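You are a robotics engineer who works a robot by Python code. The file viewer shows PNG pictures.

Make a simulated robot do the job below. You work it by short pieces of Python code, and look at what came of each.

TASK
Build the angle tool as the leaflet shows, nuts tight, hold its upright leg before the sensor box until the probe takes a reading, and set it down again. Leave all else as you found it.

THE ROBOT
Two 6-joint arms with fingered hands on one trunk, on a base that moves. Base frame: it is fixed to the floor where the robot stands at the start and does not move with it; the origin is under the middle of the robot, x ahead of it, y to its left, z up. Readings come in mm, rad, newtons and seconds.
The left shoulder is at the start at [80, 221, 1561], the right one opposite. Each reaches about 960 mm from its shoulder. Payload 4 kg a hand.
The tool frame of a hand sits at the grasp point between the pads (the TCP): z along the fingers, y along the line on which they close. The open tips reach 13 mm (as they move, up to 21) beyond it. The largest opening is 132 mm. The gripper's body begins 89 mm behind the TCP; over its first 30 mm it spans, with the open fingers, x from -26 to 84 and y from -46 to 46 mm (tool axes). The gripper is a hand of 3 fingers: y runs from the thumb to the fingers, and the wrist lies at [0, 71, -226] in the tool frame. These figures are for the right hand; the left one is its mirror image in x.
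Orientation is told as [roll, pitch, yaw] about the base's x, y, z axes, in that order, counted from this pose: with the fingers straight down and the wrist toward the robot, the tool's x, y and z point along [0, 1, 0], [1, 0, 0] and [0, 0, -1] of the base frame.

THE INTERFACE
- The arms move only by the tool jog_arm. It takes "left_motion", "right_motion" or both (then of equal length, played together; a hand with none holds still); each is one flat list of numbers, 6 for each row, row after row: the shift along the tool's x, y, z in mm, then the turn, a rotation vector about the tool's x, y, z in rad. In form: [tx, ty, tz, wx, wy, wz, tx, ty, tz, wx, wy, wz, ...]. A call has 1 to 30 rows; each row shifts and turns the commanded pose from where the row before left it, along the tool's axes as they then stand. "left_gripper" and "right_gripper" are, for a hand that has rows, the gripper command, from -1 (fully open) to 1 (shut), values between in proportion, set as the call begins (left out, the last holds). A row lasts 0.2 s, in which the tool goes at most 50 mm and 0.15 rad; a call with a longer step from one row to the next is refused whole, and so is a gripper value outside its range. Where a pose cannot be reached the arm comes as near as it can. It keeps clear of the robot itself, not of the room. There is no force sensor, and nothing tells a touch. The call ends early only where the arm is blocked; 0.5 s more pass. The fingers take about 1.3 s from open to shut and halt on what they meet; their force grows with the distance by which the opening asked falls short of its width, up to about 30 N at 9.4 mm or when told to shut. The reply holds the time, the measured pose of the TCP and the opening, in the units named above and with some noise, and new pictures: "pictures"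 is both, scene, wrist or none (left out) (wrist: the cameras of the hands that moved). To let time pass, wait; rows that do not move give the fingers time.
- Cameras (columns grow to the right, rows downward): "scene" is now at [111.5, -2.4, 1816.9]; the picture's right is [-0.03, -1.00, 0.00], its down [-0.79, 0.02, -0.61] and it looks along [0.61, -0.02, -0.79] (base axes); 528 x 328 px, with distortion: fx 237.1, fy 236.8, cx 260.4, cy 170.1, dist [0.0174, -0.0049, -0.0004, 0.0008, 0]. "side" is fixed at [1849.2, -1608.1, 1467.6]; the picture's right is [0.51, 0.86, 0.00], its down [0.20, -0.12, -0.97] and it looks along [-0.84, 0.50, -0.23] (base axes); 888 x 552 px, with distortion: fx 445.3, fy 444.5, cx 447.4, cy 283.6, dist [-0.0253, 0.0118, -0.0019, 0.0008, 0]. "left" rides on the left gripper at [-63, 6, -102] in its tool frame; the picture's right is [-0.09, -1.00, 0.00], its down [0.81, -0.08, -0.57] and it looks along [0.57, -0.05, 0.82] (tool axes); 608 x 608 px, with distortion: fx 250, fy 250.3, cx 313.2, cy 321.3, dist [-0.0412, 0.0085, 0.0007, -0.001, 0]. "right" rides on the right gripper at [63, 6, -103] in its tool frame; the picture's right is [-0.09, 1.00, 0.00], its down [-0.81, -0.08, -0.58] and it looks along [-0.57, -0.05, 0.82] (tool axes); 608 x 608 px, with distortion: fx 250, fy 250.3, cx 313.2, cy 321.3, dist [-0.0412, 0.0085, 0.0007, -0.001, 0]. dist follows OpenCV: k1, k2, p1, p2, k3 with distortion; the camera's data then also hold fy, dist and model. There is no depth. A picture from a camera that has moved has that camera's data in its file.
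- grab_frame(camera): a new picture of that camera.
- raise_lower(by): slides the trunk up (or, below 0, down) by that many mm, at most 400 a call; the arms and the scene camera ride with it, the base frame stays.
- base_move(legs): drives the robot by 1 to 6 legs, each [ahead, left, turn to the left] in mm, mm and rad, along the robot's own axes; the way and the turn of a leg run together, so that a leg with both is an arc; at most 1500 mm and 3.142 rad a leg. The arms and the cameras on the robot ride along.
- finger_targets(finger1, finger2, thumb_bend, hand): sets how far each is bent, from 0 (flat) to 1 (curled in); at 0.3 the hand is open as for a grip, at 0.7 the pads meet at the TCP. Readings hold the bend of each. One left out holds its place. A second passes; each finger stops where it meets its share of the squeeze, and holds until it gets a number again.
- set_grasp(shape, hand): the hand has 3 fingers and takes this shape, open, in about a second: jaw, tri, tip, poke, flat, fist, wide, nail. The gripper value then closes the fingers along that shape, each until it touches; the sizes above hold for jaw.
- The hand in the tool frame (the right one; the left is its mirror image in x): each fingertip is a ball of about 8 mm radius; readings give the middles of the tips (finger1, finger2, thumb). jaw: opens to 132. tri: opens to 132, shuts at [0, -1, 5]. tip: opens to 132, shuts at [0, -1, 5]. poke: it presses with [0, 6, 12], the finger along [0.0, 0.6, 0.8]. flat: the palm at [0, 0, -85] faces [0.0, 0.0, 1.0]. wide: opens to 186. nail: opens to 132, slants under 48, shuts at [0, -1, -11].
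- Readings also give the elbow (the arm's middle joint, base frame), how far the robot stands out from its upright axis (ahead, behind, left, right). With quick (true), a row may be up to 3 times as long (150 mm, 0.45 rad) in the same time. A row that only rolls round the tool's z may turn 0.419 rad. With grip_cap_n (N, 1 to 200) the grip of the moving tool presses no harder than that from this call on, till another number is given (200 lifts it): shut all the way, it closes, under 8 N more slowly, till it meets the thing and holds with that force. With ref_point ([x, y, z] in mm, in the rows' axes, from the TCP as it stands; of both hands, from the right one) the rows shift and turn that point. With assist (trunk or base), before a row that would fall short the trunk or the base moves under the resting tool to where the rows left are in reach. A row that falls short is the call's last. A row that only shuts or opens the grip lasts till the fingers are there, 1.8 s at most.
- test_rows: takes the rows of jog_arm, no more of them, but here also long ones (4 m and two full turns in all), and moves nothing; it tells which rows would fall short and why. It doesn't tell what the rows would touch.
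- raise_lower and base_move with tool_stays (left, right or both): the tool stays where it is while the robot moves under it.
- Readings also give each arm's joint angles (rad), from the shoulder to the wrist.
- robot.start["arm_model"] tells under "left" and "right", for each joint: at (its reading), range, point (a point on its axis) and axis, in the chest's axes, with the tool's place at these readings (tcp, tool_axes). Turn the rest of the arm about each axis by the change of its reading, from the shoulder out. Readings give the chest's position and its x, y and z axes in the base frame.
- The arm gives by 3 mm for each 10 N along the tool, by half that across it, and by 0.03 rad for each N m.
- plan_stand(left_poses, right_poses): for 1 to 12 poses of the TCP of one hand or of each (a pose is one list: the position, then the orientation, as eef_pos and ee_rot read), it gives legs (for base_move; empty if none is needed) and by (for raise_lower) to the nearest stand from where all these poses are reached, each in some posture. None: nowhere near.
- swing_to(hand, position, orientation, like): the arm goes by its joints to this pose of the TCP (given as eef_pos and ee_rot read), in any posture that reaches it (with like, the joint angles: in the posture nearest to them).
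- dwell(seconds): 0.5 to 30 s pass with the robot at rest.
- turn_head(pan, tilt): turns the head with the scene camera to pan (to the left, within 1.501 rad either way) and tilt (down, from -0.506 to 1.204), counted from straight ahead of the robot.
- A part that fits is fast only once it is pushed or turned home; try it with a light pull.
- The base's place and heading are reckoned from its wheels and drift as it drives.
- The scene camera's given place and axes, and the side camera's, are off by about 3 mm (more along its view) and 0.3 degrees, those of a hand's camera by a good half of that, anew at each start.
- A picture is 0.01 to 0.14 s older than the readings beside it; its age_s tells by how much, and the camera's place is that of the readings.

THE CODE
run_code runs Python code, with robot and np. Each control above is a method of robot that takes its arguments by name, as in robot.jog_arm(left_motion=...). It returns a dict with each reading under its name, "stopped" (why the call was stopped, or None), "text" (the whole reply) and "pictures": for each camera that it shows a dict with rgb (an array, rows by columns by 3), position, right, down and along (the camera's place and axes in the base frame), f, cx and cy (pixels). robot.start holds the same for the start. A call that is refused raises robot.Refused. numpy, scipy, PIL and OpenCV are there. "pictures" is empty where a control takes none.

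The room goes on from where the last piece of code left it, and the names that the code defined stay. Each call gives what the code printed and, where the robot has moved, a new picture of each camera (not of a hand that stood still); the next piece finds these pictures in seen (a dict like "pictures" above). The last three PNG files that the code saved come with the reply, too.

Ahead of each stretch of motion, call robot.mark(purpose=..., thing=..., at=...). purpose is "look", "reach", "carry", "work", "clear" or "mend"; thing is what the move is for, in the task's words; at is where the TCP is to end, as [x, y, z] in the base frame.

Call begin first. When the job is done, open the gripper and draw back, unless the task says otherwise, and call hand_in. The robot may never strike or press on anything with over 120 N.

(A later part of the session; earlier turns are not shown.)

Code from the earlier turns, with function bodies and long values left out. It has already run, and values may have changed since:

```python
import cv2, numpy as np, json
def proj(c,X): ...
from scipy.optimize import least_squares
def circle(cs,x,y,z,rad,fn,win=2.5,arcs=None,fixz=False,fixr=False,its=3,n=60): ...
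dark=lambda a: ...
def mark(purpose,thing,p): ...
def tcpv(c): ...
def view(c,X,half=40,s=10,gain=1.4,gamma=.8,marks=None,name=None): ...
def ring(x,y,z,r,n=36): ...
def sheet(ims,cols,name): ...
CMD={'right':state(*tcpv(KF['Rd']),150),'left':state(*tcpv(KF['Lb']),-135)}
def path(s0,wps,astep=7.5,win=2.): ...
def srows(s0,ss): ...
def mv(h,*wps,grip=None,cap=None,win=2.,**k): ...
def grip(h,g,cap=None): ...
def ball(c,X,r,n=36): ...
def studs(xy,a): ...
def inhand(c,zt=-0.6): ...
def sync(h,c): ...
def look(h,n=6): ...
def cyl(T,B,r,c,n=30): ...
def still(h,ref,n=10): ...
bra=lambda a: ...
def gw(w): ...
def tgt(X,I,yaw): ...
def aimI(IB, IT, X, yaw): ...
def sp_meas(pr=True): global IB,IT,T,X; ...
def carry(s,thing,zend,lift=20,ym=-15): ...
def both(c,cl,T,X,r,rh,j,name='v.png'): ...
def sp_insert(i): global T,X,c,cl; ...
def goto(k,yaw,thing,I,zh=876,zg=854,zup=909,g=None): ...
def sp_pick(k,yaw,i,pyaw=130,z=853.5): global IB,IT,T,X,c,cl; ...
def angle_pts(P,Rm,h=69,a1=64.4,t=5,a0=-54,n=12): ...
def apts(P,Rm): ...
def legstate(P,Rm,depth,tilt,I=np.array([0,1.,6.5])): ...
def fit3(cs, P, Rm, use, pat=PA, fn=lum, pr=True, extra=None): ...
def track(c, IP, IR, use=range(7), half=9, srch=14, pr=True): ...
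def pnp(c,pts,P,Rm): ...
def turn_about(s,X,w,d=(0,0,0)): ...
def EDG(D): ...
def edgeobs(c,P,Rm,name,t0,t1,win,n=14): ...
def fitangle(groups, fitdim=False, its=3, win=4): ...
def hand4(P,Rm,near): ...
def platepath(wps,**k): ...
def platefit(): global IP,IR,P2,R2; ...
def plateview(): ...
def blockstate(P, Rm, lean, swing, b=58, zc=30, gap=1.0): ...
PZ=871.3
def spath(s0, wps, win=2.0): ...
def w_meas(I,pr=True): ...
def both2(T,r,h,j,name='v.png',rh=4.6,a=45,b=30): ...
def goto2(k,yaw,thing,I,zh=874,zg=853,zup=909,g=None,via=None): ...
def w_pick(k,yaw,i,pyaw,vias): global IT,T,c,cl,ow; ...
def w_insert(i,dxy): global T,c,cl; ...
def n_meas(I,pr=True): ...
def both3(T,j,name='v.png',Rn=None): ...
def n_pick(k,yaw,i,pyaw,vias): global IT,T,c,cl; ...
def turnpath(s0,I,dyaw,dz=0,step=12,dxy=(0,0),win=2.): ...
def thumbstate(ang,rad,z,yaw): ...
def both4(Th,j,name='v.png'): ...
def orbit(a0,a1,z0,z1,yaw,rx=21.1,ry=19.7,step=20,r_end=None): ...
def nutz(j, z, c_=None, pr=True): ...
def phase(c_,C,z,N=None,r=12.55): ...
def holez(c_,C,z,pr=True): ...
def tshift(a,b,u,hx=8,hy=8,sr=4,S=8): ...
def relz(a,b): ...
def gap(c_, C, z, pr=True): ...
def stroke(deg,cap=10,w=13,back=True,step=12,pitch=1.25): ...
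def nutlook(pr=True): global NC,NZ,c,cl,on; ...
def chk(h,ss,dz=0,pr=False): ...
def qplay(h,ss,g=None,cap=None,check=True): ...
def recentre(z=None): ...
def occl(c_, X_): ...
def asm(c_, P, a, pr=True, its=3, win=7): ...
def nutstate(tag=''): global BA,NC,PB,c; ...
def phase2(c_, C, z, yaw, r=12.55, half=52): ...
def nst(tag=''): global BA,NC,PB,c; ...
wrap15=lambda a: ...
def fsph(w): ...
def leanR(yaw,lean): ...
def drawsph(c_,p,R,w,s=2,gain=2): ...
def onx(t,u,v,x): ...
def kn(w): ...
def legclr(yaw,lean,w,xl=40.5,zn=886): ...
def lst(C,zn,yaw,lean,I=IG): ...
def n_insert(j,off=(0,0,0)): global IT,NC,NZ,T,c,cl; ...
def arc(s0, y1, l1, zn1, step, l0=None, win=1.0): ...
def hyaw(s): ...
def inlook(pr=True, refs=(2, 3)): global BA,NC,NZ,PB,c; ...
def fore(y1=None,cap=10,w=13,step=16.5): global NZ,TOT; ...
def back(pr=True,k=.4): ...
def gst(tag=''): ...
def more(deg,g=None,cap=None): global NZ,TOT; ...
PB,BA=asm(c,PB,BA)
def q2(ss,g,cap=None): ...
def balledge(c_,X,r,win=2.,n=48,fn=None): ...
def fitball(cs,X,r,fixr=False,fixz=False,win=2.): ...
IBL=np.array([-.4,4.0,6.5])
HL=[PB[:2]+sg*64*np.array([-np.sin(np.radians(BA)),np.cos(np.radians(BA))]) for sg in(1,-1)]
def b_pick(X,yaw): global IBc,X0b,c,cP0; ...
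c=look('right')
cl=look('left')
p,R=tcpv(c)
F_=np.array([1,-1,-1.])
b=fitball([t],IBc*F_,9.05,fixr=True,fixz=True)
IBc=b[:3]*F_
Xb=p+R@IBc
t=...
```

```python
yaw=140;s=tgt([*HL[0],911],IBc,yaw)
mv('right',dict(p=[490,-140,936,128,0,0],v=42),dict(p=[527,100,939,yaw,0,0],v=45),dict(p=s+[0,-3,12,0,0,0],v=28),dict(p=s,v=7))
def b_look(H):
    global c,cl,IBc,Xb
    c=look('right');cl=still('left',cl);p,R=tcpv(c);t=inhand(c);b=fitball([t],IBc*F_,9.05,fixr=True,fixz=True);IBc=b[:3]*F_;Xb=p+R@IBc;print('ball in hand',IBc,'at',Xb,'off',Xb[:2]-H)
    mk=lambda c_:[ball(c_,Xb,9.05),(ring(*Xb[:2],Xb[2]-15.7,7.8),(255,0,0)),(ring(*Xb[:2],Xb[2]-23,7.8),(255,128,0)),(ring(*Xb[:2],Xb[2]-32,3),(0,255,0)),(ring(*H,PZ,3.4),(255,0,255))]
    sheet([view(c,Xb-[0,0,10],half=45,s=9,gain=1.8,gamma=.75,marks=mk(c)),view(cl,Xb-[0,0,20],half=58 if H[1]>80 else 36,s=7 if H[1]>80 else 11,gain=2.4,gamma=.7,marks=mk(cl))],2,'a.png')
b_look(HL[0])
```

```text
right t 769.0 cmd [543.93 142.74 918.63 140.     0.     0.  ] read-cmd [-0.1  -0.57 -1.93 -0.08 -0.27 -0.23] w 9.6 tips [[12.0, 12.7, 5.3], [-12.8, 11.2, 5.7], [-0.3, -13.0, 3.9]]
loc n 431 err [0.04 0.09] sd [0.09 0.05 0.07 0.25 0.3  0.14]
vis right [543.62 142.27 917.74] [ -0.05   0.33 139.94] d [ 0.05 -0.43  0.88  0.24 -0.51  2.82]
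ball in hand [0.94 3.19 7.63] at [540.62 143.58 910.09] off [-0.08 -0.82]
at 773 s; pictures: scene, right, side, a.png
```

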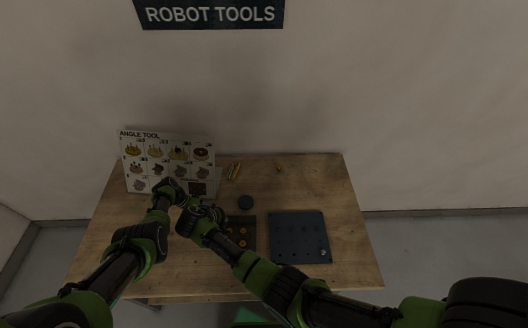

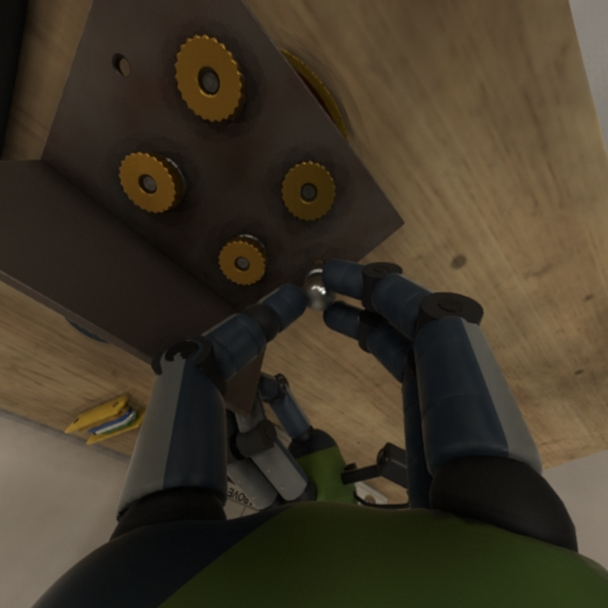

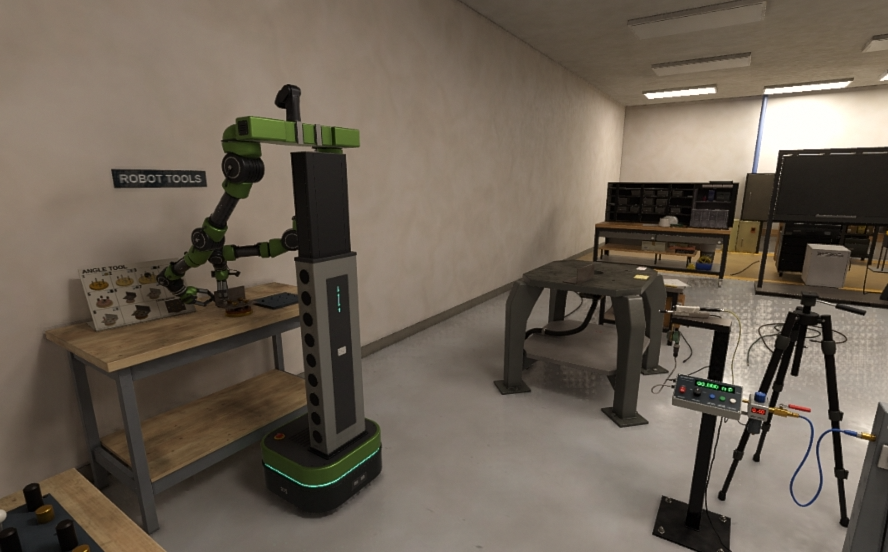

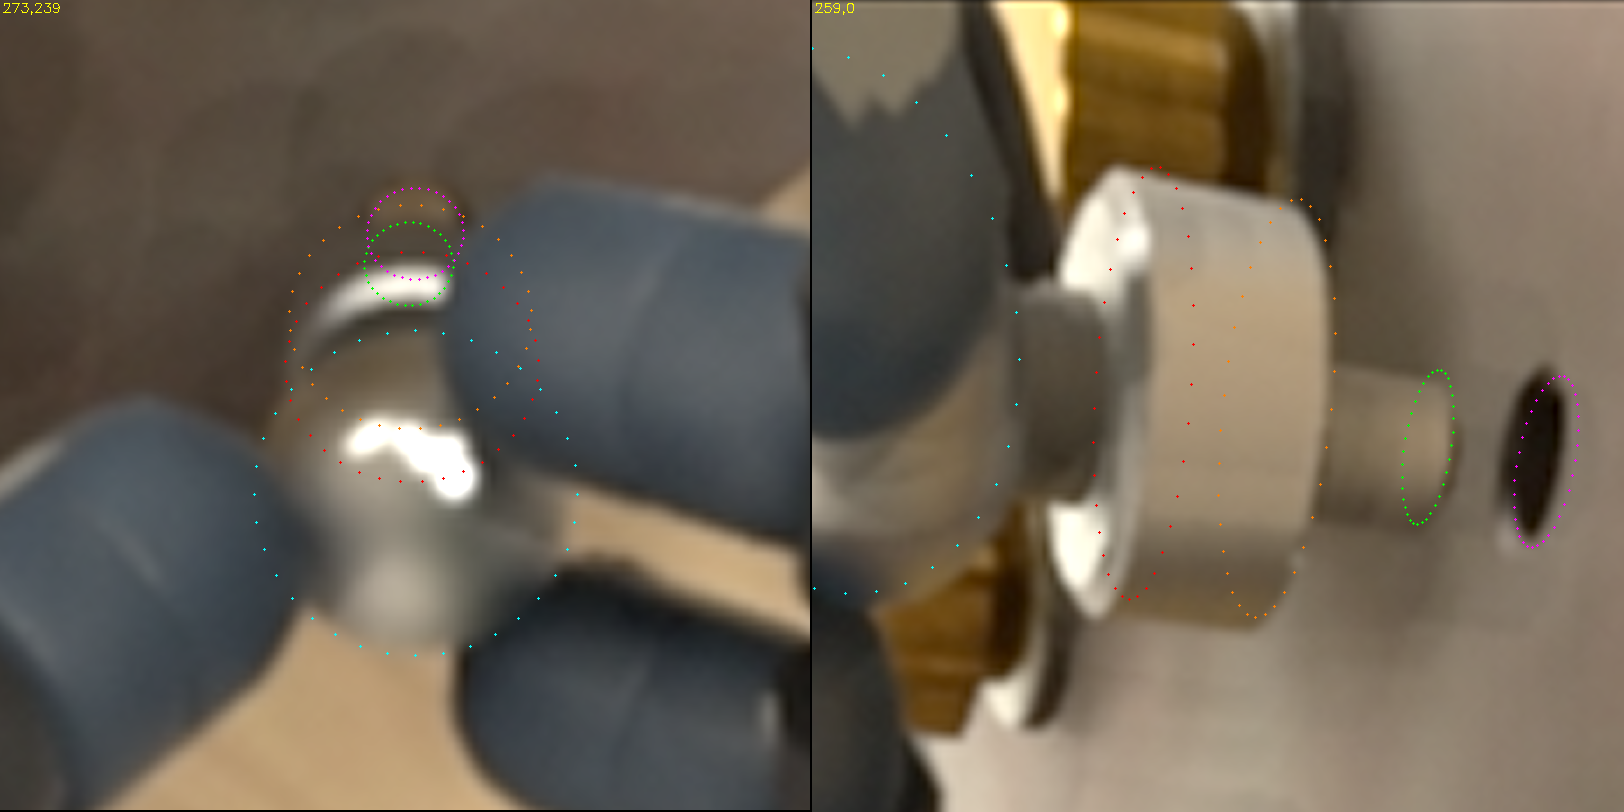

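```python
def nutpose(c_,js=(0,1,2,3),pr=True):
    S0=np.array([s_[:2] for s_ in studs(PB[:2],BA)]);Q=np.array([circle(c_,*circle(c_,*S0[j],890.1,12.6,bra,fixz=True,win=2.5)[:2],890.1,12.6,bra,fixz=True,win=1.2)[:2] for j in js])
    s=least_squares(lambda p:(np.array([studs(p[:2],p[2])[j][:2] for j in js])-Q).ravel(),[*PB[:2],BA])
    if pr: print('plate from nuts',s.x,'res',s.fun.round(1))
    return np.r_[s.x[:2],PZ],s.x[2]
def hole(sg,d=64): return PB[:2]+sg*d*np.array([-np.sin(np.radians(BA)),np.cos(np.radians(BA))])
PB,BA=nutpose(c);print('left',hole(1),'right',hole(-1),'right seen',circle(c,*hole(-1),PZ,3.3,dark,fixz=True,win=2))
print('left cam hole',circle(cl,*HL[0],PZ,3.3,dark,fixz=True,win=2.5))
print('left cam nuts',[circle(cl,*studs(PB[:2],BA)[j][:2],890.1,4.1,dark,fixz=True,win=3)[:2] for j in(0,)],studs(PB[:2],BA)[0])
sheet([view(c,np.r_[HL[0],PZ],half=20,s=20,gain=3,gamma=.9,marks=[(ring(*hole(1),PZ,3.3),(255,0,255)),(ring(*Xb[:2],Xb[2]-13.7,8),(255,0,0)),(ring(*Xb[:2],Xb[2]-23,8),(255,128,0))]),view(cl,np.r_[HL[0],PZ+5],half=25,s=16,gain=2.4,gamma=.8,marks=[(ring(*hole(1),PZ,3.3),(255,0,255)),(cyl(Xb-[0,0,23],Xb-[0,0,32.5],3,cl),(0,255,0))])],2,'a.png');
```

```text
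plate from nuts [538.37  80.73  -1.61] res [ 0.2  0.2  0.1 -0.2 -0.1  0.2 -0.2 -0.2]
left [540.16 144.7 ] right [536.58  16.75] right seen [535.21  18.11 871.3    2.46   0.1   45.  ]
left cam hole [542.41 145.29 871.3    3.25   0.14  32.  ]
left cam nuts [array([567.43, 111.31])] [565.14 107.99   0.  ]
at 773 s; pictures: a.png
```

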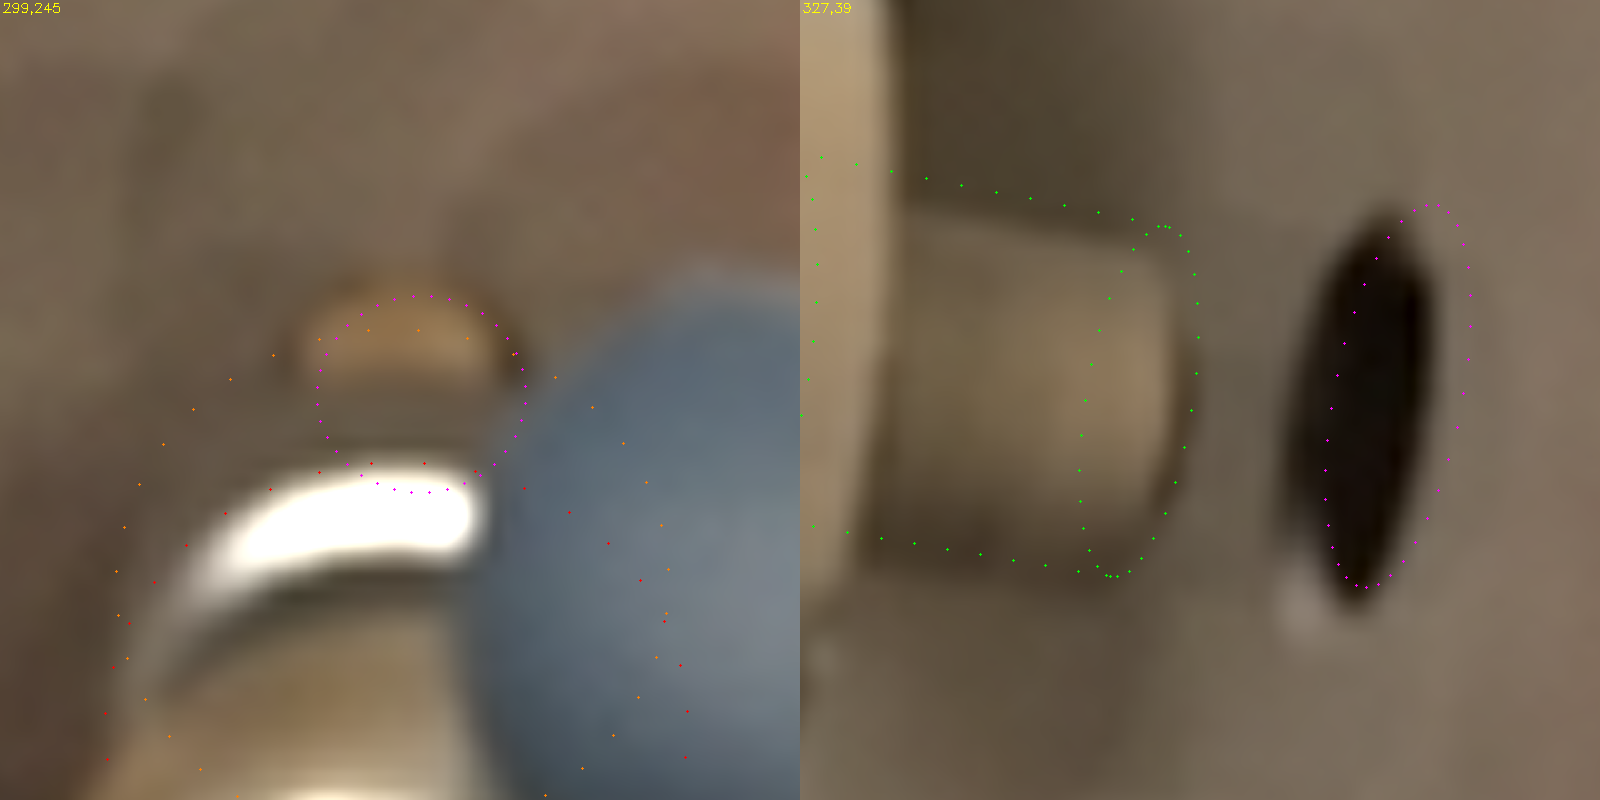

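```python
HL[0]=np.array([540.2,144.1]);d=HL[0]-Xb[:2]
mv('right',dict(d=[d[0],d[1],-4.6],v=3),win=1.)
def b_look(H):
    global c,cl,IBc,Xb
    c=look('right');cl=still('left',cl);p,R=tcpv(c);t=inhand(c);b=fitball([t],IBc*F_,9.05,fixr=True,fixz=True);IBc=b[:3]*F_;Xb=p+R@IBc;print('ball in hand',IBc,'at',Xb,'off',Xb[:2]-H)
    mk=lambda c_:[ball(c_,Xb,9.05),(ring(*Xb[:2],Xb[2]-13.7,8),(255,0,0)),(ring(*Xb[:2],Xb[2]-23,8),(255,128,0)),(cyl(Xb-[0,0,23],Xb-[0,0,32],3,c_),(0,255,0)),(ring(*H,PZ,3.4),(255,0,255))]
    sheet([view(c,Xb-[0,0,10],half=30,s=13,gain=2.2,gamma=.75,marks=mk(c)),view(cl,np.r_[H,PZ+9],half=43 if H[1]>80 else 26,s=9 if H[1]>80 else 15,gain=2.4,gamma=.7,marks=mk(cl))],2,'a.png')
b_look(HL[0])
```

```text
right t 776.0 cmd [543.51 143.27 914.03 140.     0.     0.  ] read-cmd [ 0.52 -0.29 -2.43 -0.08 -0.18 -0.3 ] w 9.6 tips [[12.0, 12.7, 5.3], [-12.8, 11.2, 5.7], [-0.3, -13.0, 3.9]]
loc n 430 err [0.04 0.08] sd [0.09 0.05 0.07 0.25 0.29 0.14]
vis right [543.71 143.45 912.86] [ -0.08   0.34 139.95] d [ 0.93 -0.63  0.66  1.3   0.45  0.25]
ball in hand [0.95 3.21 7.63] at [540.68 144.76 905.21] off [0.48 0.66]
at 780 s; pictures: scene, right, side, a.png
```

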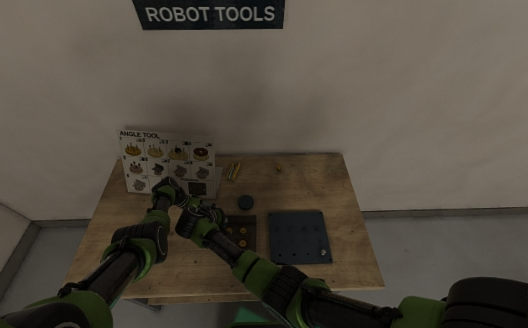

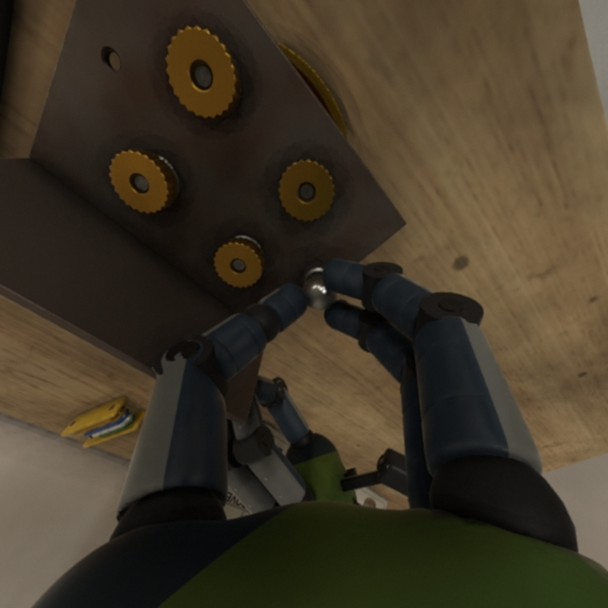

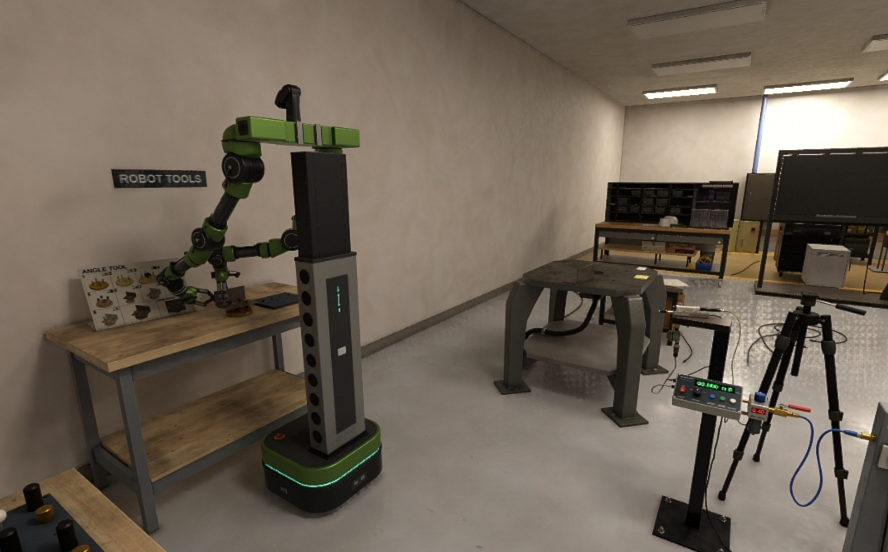

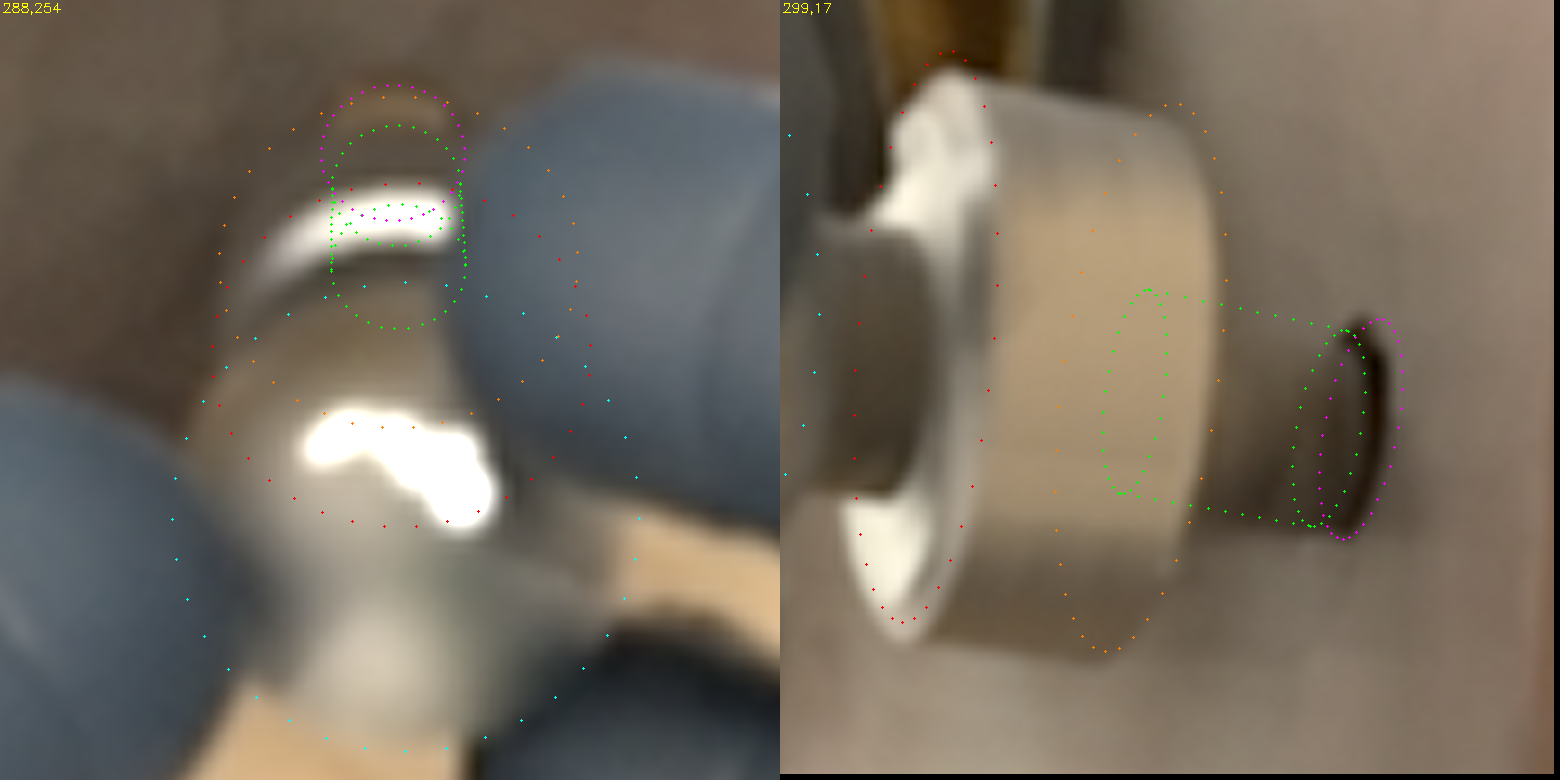

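```python
mv('right',dict(d=[-.7,-.45,-.4],v=1.),dict(d=[0,0,-5.5],v=2.5),win=1.)
b_look(HL[0])
```

```text
right t 783.7 cmd [542.81 142.82 908.13 140.     0.     0.  ] read-cmd [ 1.04  0.03 -1.63 -0.08 -0.12 -0.5 ] w 6.9 tips [[12.4, 10.2, 4.1], [-12.6, 7.4, 3.4], [0.4, -9.7, 2.4]]
loc n 417 err [0.05 0.08] sd [0.09 0.05 0.07 0.25 0.29 0.15]
vis right [542.74 143.43 907.59] [ -0.18   0.37 139.94] d [ 1.53 -1.31 -0.07  1.34 -0.32  1.95]
ball in hand [2.41 1.69 7.63] at [539.95 142.66 899.94] off [-0.25 -1.44]
at 788 s; pictures: scene, right, side, a.png
```

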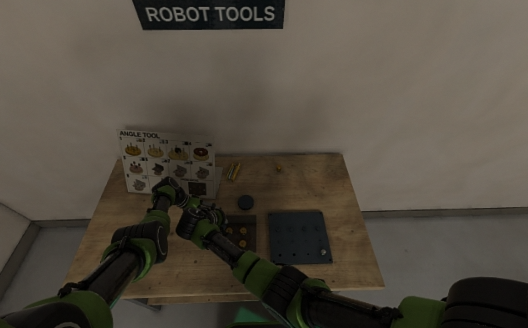

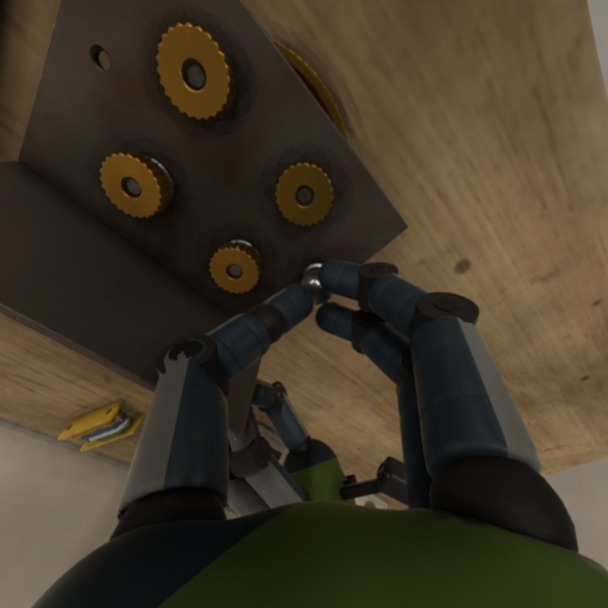

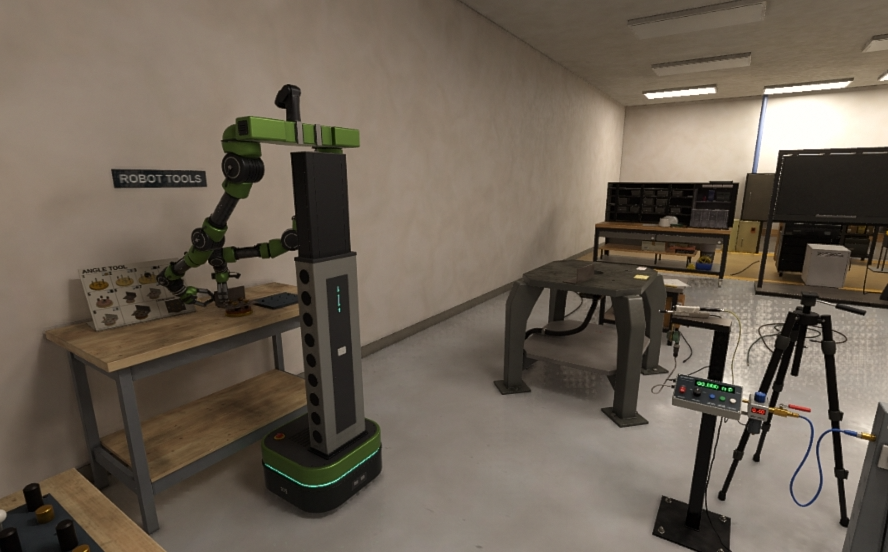

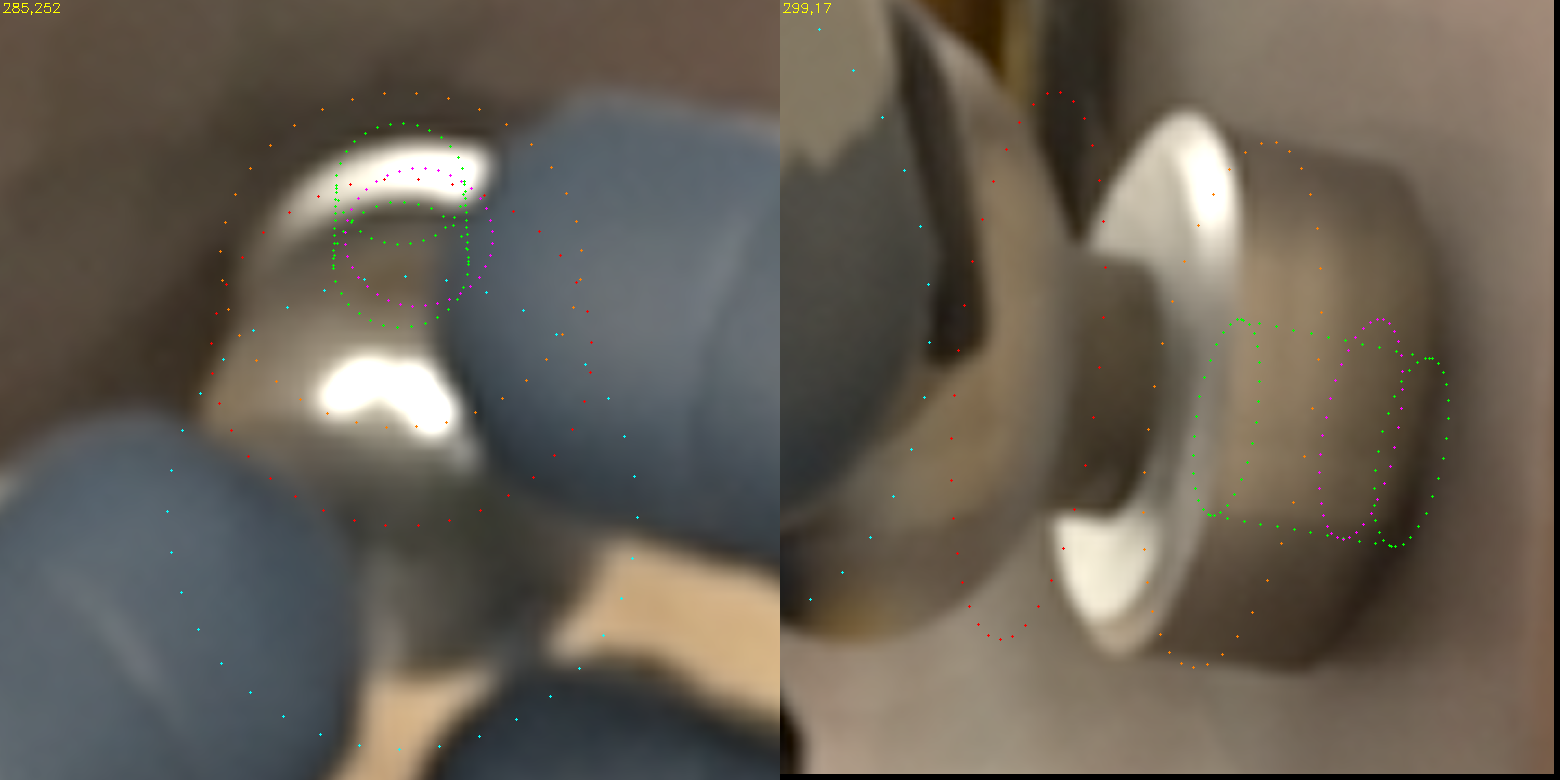

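```python
def b_seat(H,name='a.png'):
    X=np.r_[H,PZ+23.0]
    mk=lambda c_:[ball(c_,X,9.05),(ring(*H,PZ+9.3,8),(255,0,0)),(ring(*H,PZ,8),(255,128,0))]
    sheet([view(c,X-[0,0,10],half=30,s=13,gain=2.2,gamma=.75,marks=mk(c)),view(cl,np.r_[H,PZ+12],half=56 if H[1]>80 else 32,s=7 if H[1]>80 else 12,gain=2.4,gamma=.7,marks=mk(cl))],2,name)
b_seat(HL[0]);clS0=cl
```

```text
at 788 s; pictures: a.png
```

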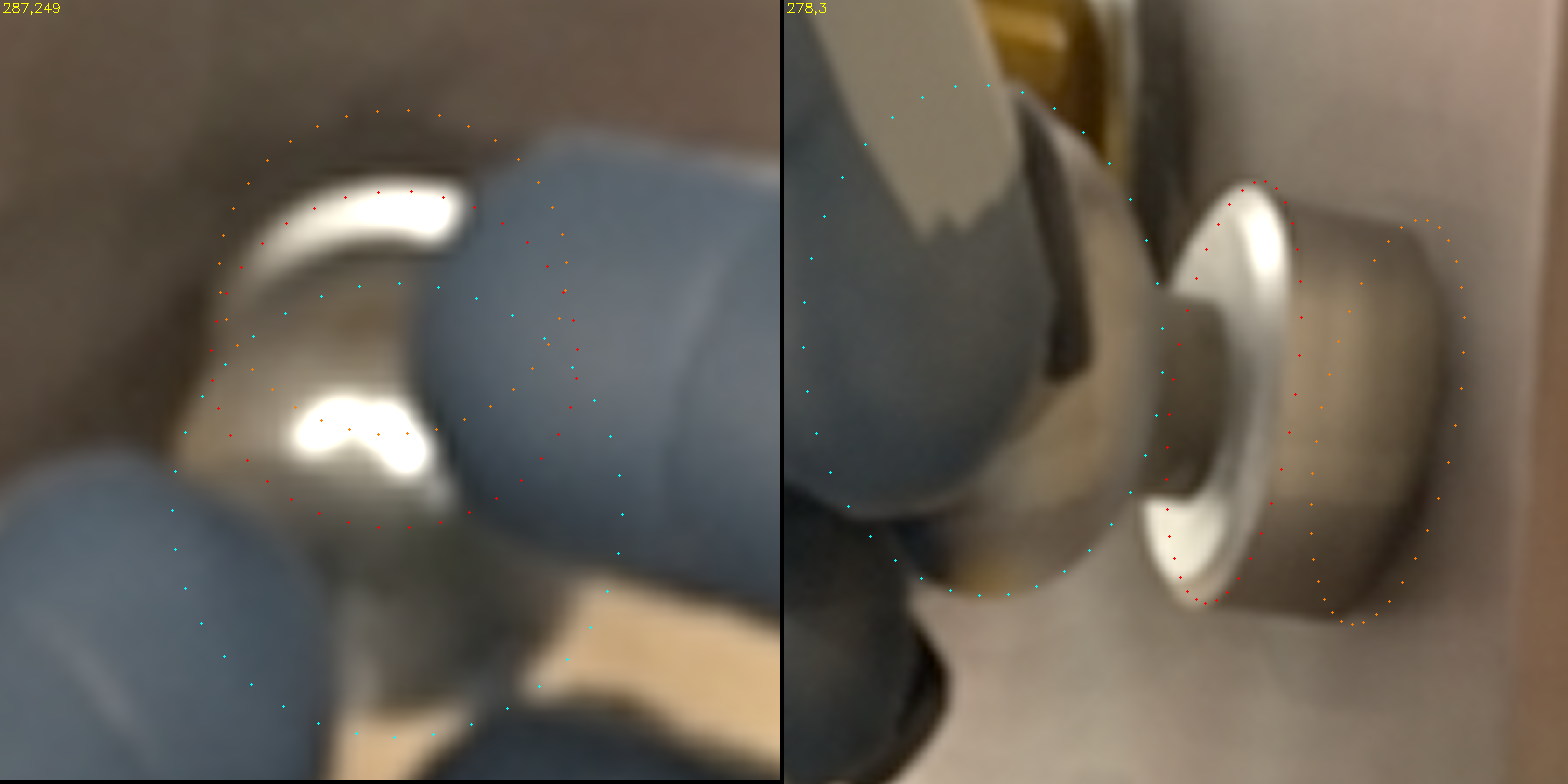

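```python
mark('work','ball pin',[*HL[0],902]);p,R=tcpv(c)
mv('right',dict(d=R@[1.0,0,0]+[0,0,-6],v=2.5),grip=gw(3),cap=25,win=1.)
c=look('right');cl=still('left',cl);b_seat(HL[0])
u=proj(cl,np.r_[HL[0],PZ+9]);print('collar',tshift(clS0,cl,u+[0,22],8,8),'nut',tshift(clS0,cl,proj(cl,np.r_[studs(PB[:2],BA)[0][:2],884])+[0,12],10,10))
```

```text
right t 789.5 cmd [542.17 142.05 902.13 140.     0.     0.  ] read-cmd [ 1.74  2.58  3.37 -0.08 -0.03 -0.57] w 7.5 tips [[11.7, 10.2, 4.6], [-12.6, 7.4, 3.4], [0.1, -8.8, 1.6]]
loc n 415 err [0.04 0.09] sd [0.1  0.05 0.08 0.25 0.31 0.17]
vis right [542.97 143.33 906.04] [ -0.25   0.43 139.93] d [ 1.13 -0.86 -0.09  2.66  1.48  0.08]
collar [1.75 0.88 1.  ] nut [1.25 1.38 0.99]
at 794 s; pictures: scene, side, a.png
```

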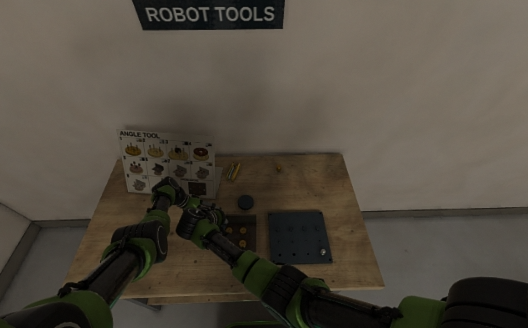

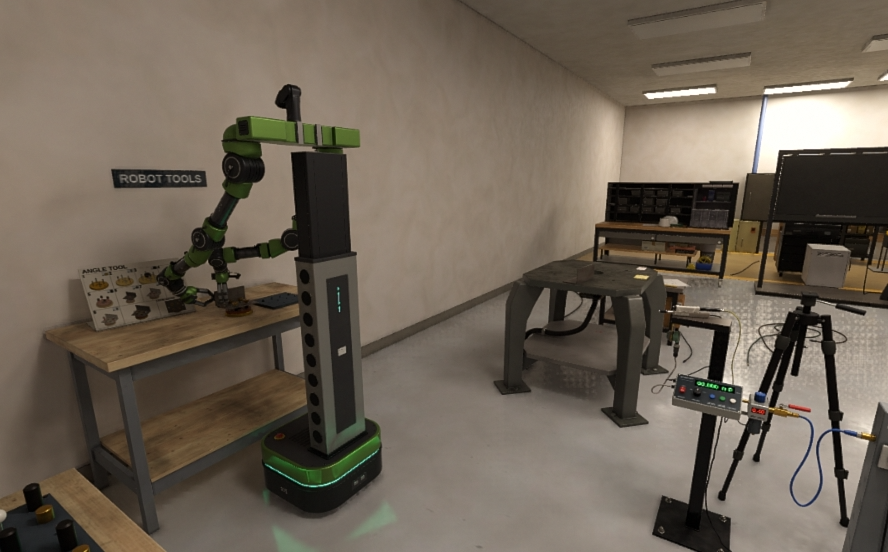

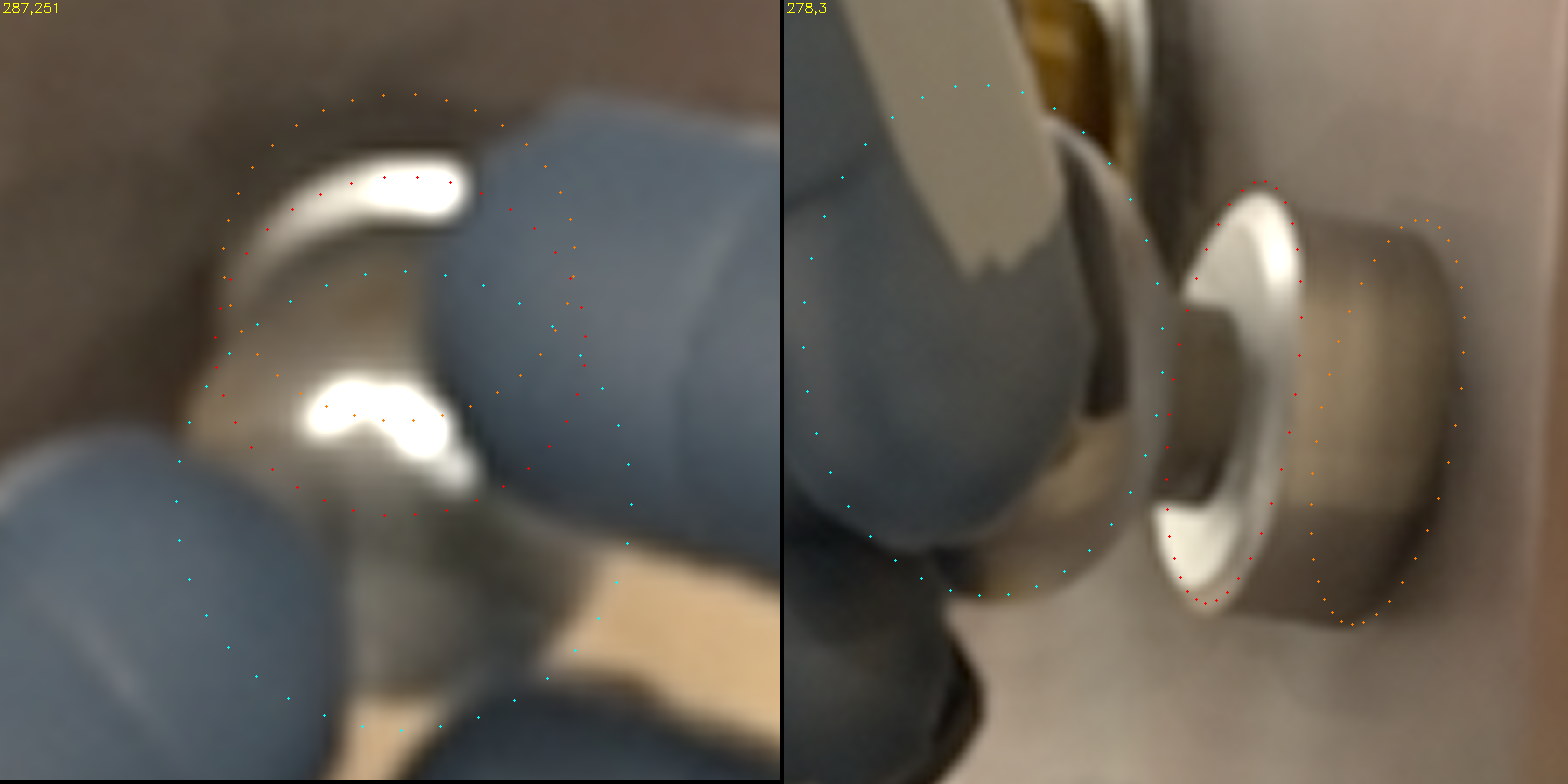

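```python
clS1=cl;Xs=np.r_[HL[0],PZ+23];s=tgt(Xs-[0,0,1.2],IBL,140)
mv('right',dict(d=[0,0,3],v=3),dict(p=s+[0,0,.3,0,0,0],v=4),grip=gw(24),cap=200,win=1.)
c=look('right');b=fitball([c],Xs,9.05,fixr=True,fixz=True);p,R=tcpv(c);I=R.T@(b[:3]-p);print(b,I,fitball([c],Xs,9.05,fixr=True))
cl=still('left',cl);clS2=cl;b_seat(HL[0])
```

```text
right t 797.1 cmd [543.01 141.22 899.9  140.     0.     0.  ] read-cmd [ 1.24  0.27 -1.6  -0.08 -0.32 -0.11] w 26.6 tips [[12.6, 21.0, 4.6], [-11.3, 20.3, 5.7], [0.2, -20.7, 4.1]]
loc n 406 err [0.05 0.1 ] sd [0.09 0.05 0.07 0.26 0.29 0.18]
vis right [543.08 141.1  898.57] [  0.14   0.32 139.96] d [ 1.43  0.11 -0.43 -0.04 -0.24  0.47]
[539.46 143.84 894.3    9.05   0.14] [0.22 4.56 4.24] [539.57 143.96 893.96   9.05   0.11]
at 801 s; pictures: scene, right, side, a.png
```

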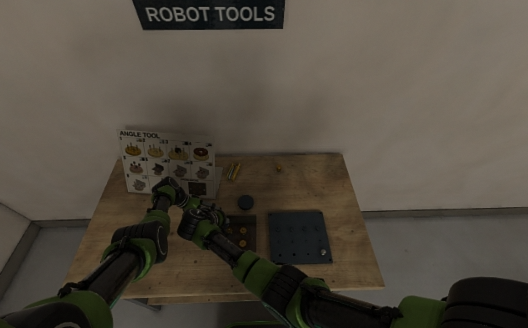

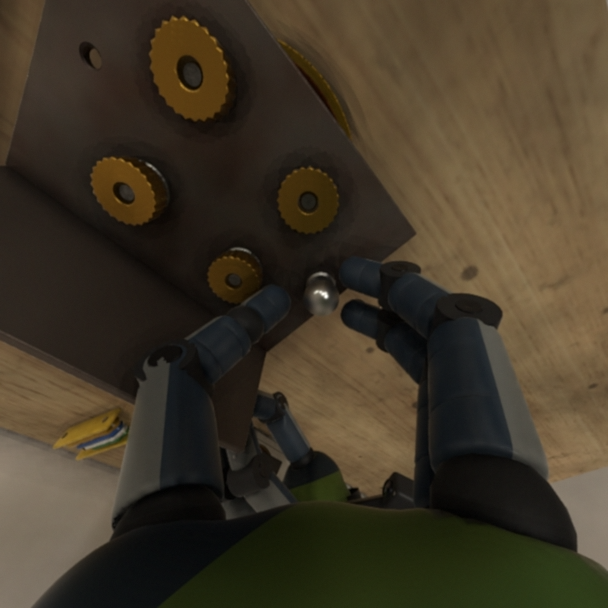

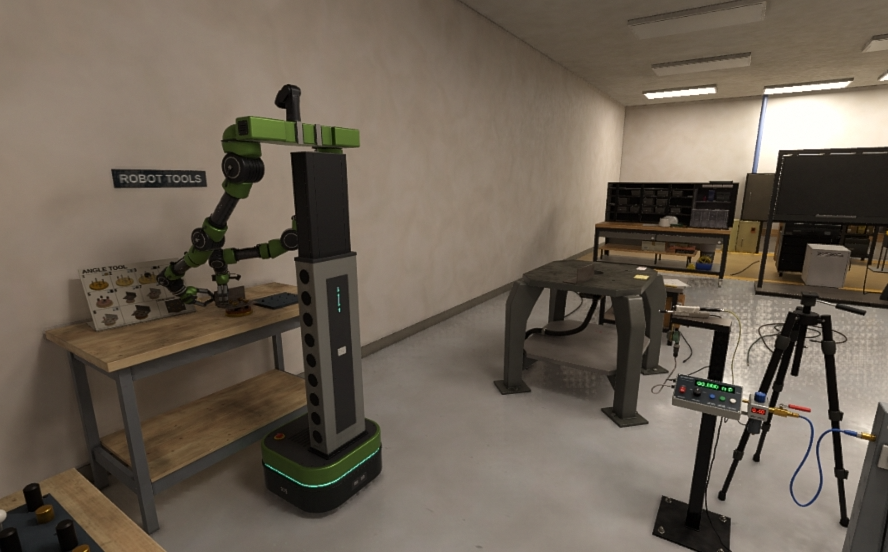

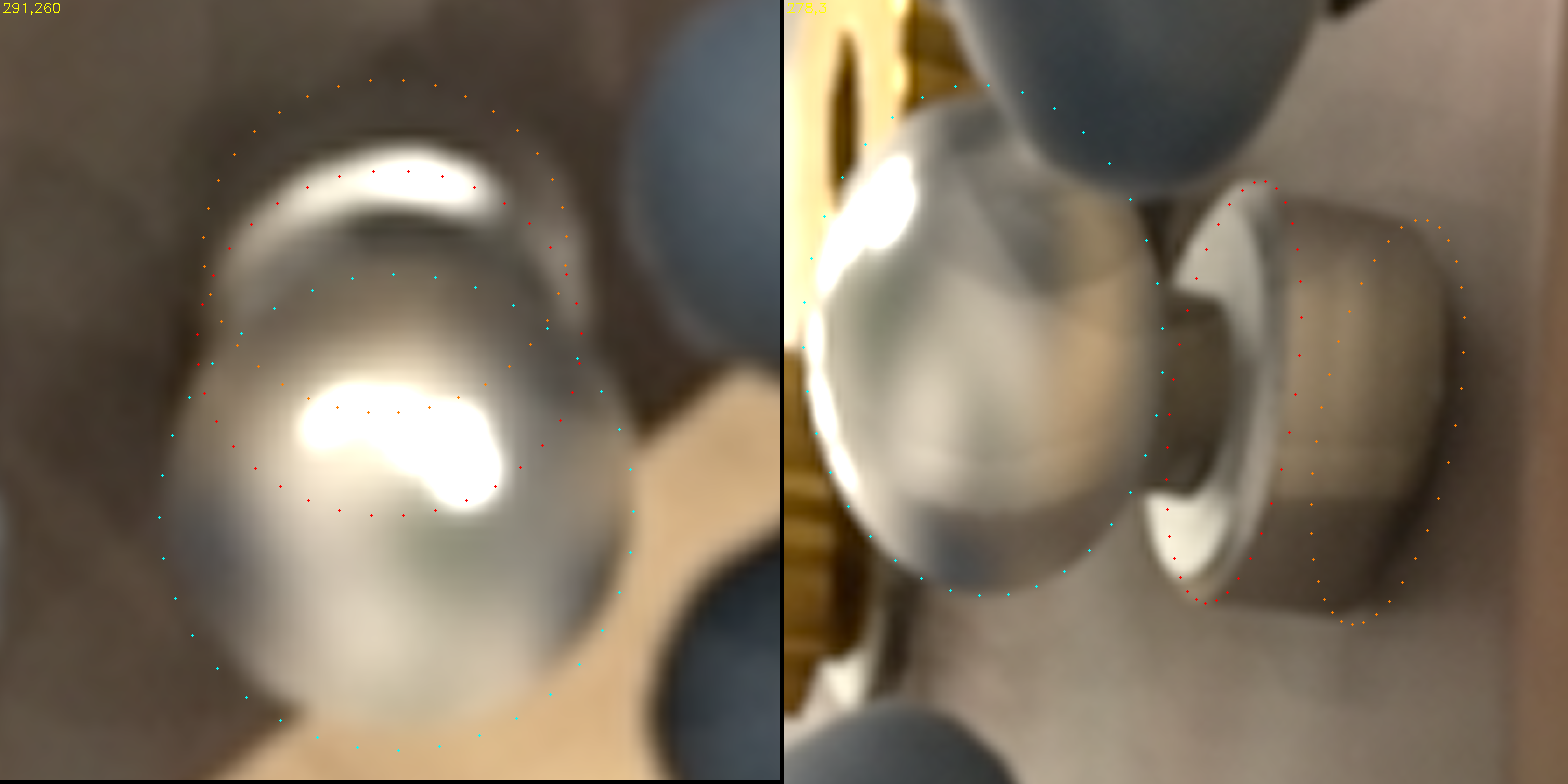

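```python
mv('right',dict(d=[0,0,0.01]),dict(d=[0,0,0]),grip=gw(8),cap=3,win=0) if False else grip('right',gw(8),3)
mv('right',dict(d=[0,0,2.8],v=1.4),win=1.)
c=look('right');cl=still('left',cl);b_seat(HL[0]);u=proj(cl,np.r_[HL[0],PZ+9])
print('collar',tshift(clS2,cl,u+[8,20],8,8,sr=10),'plate edge',tshift(clS2,cl,proj(cl,np.r_[HL[0]+[15,15],PZ]),12,20))
```

```text
right t 804.7 cmd [543.01 141.22 899.9  140.     0.     0.  ] read-cmd [ 1.27 -0.31 -2.4  -0.08 -0.32 -0.11] w 11.2 tips [[12.5, 13.2, 5.3], [-11.7, 14.4, 4.6], [-0.1, -14.2, 3.6]]
right t 806.2 cmd [543.01 141.22 902.7  140.     0.     0.  ] read-cmd [ 1.95  0.11 -1.7  -0.08 -0.32 -0.11] w 10.8 tips [[12.5, 11.9, 4.8], [-12.0, 12.9, 4.9], [0.4, -12.8, 3.4]]
loc n 432 err [0.04 0.09] sd [0.09 0.05 0.07 0.24 0.29 0.17]
vis right [543.79 141.44 901.69] [  0.13   0.34 139.94] d [ 0.75 -1.35 -0.71  0.61 -0.61  0.25]
collar [ 1.88 -1.12  0.99] plate edge [ 1.62 -1.75  0.94]
at 810 s; pictures: scene, right, side, a.png
```

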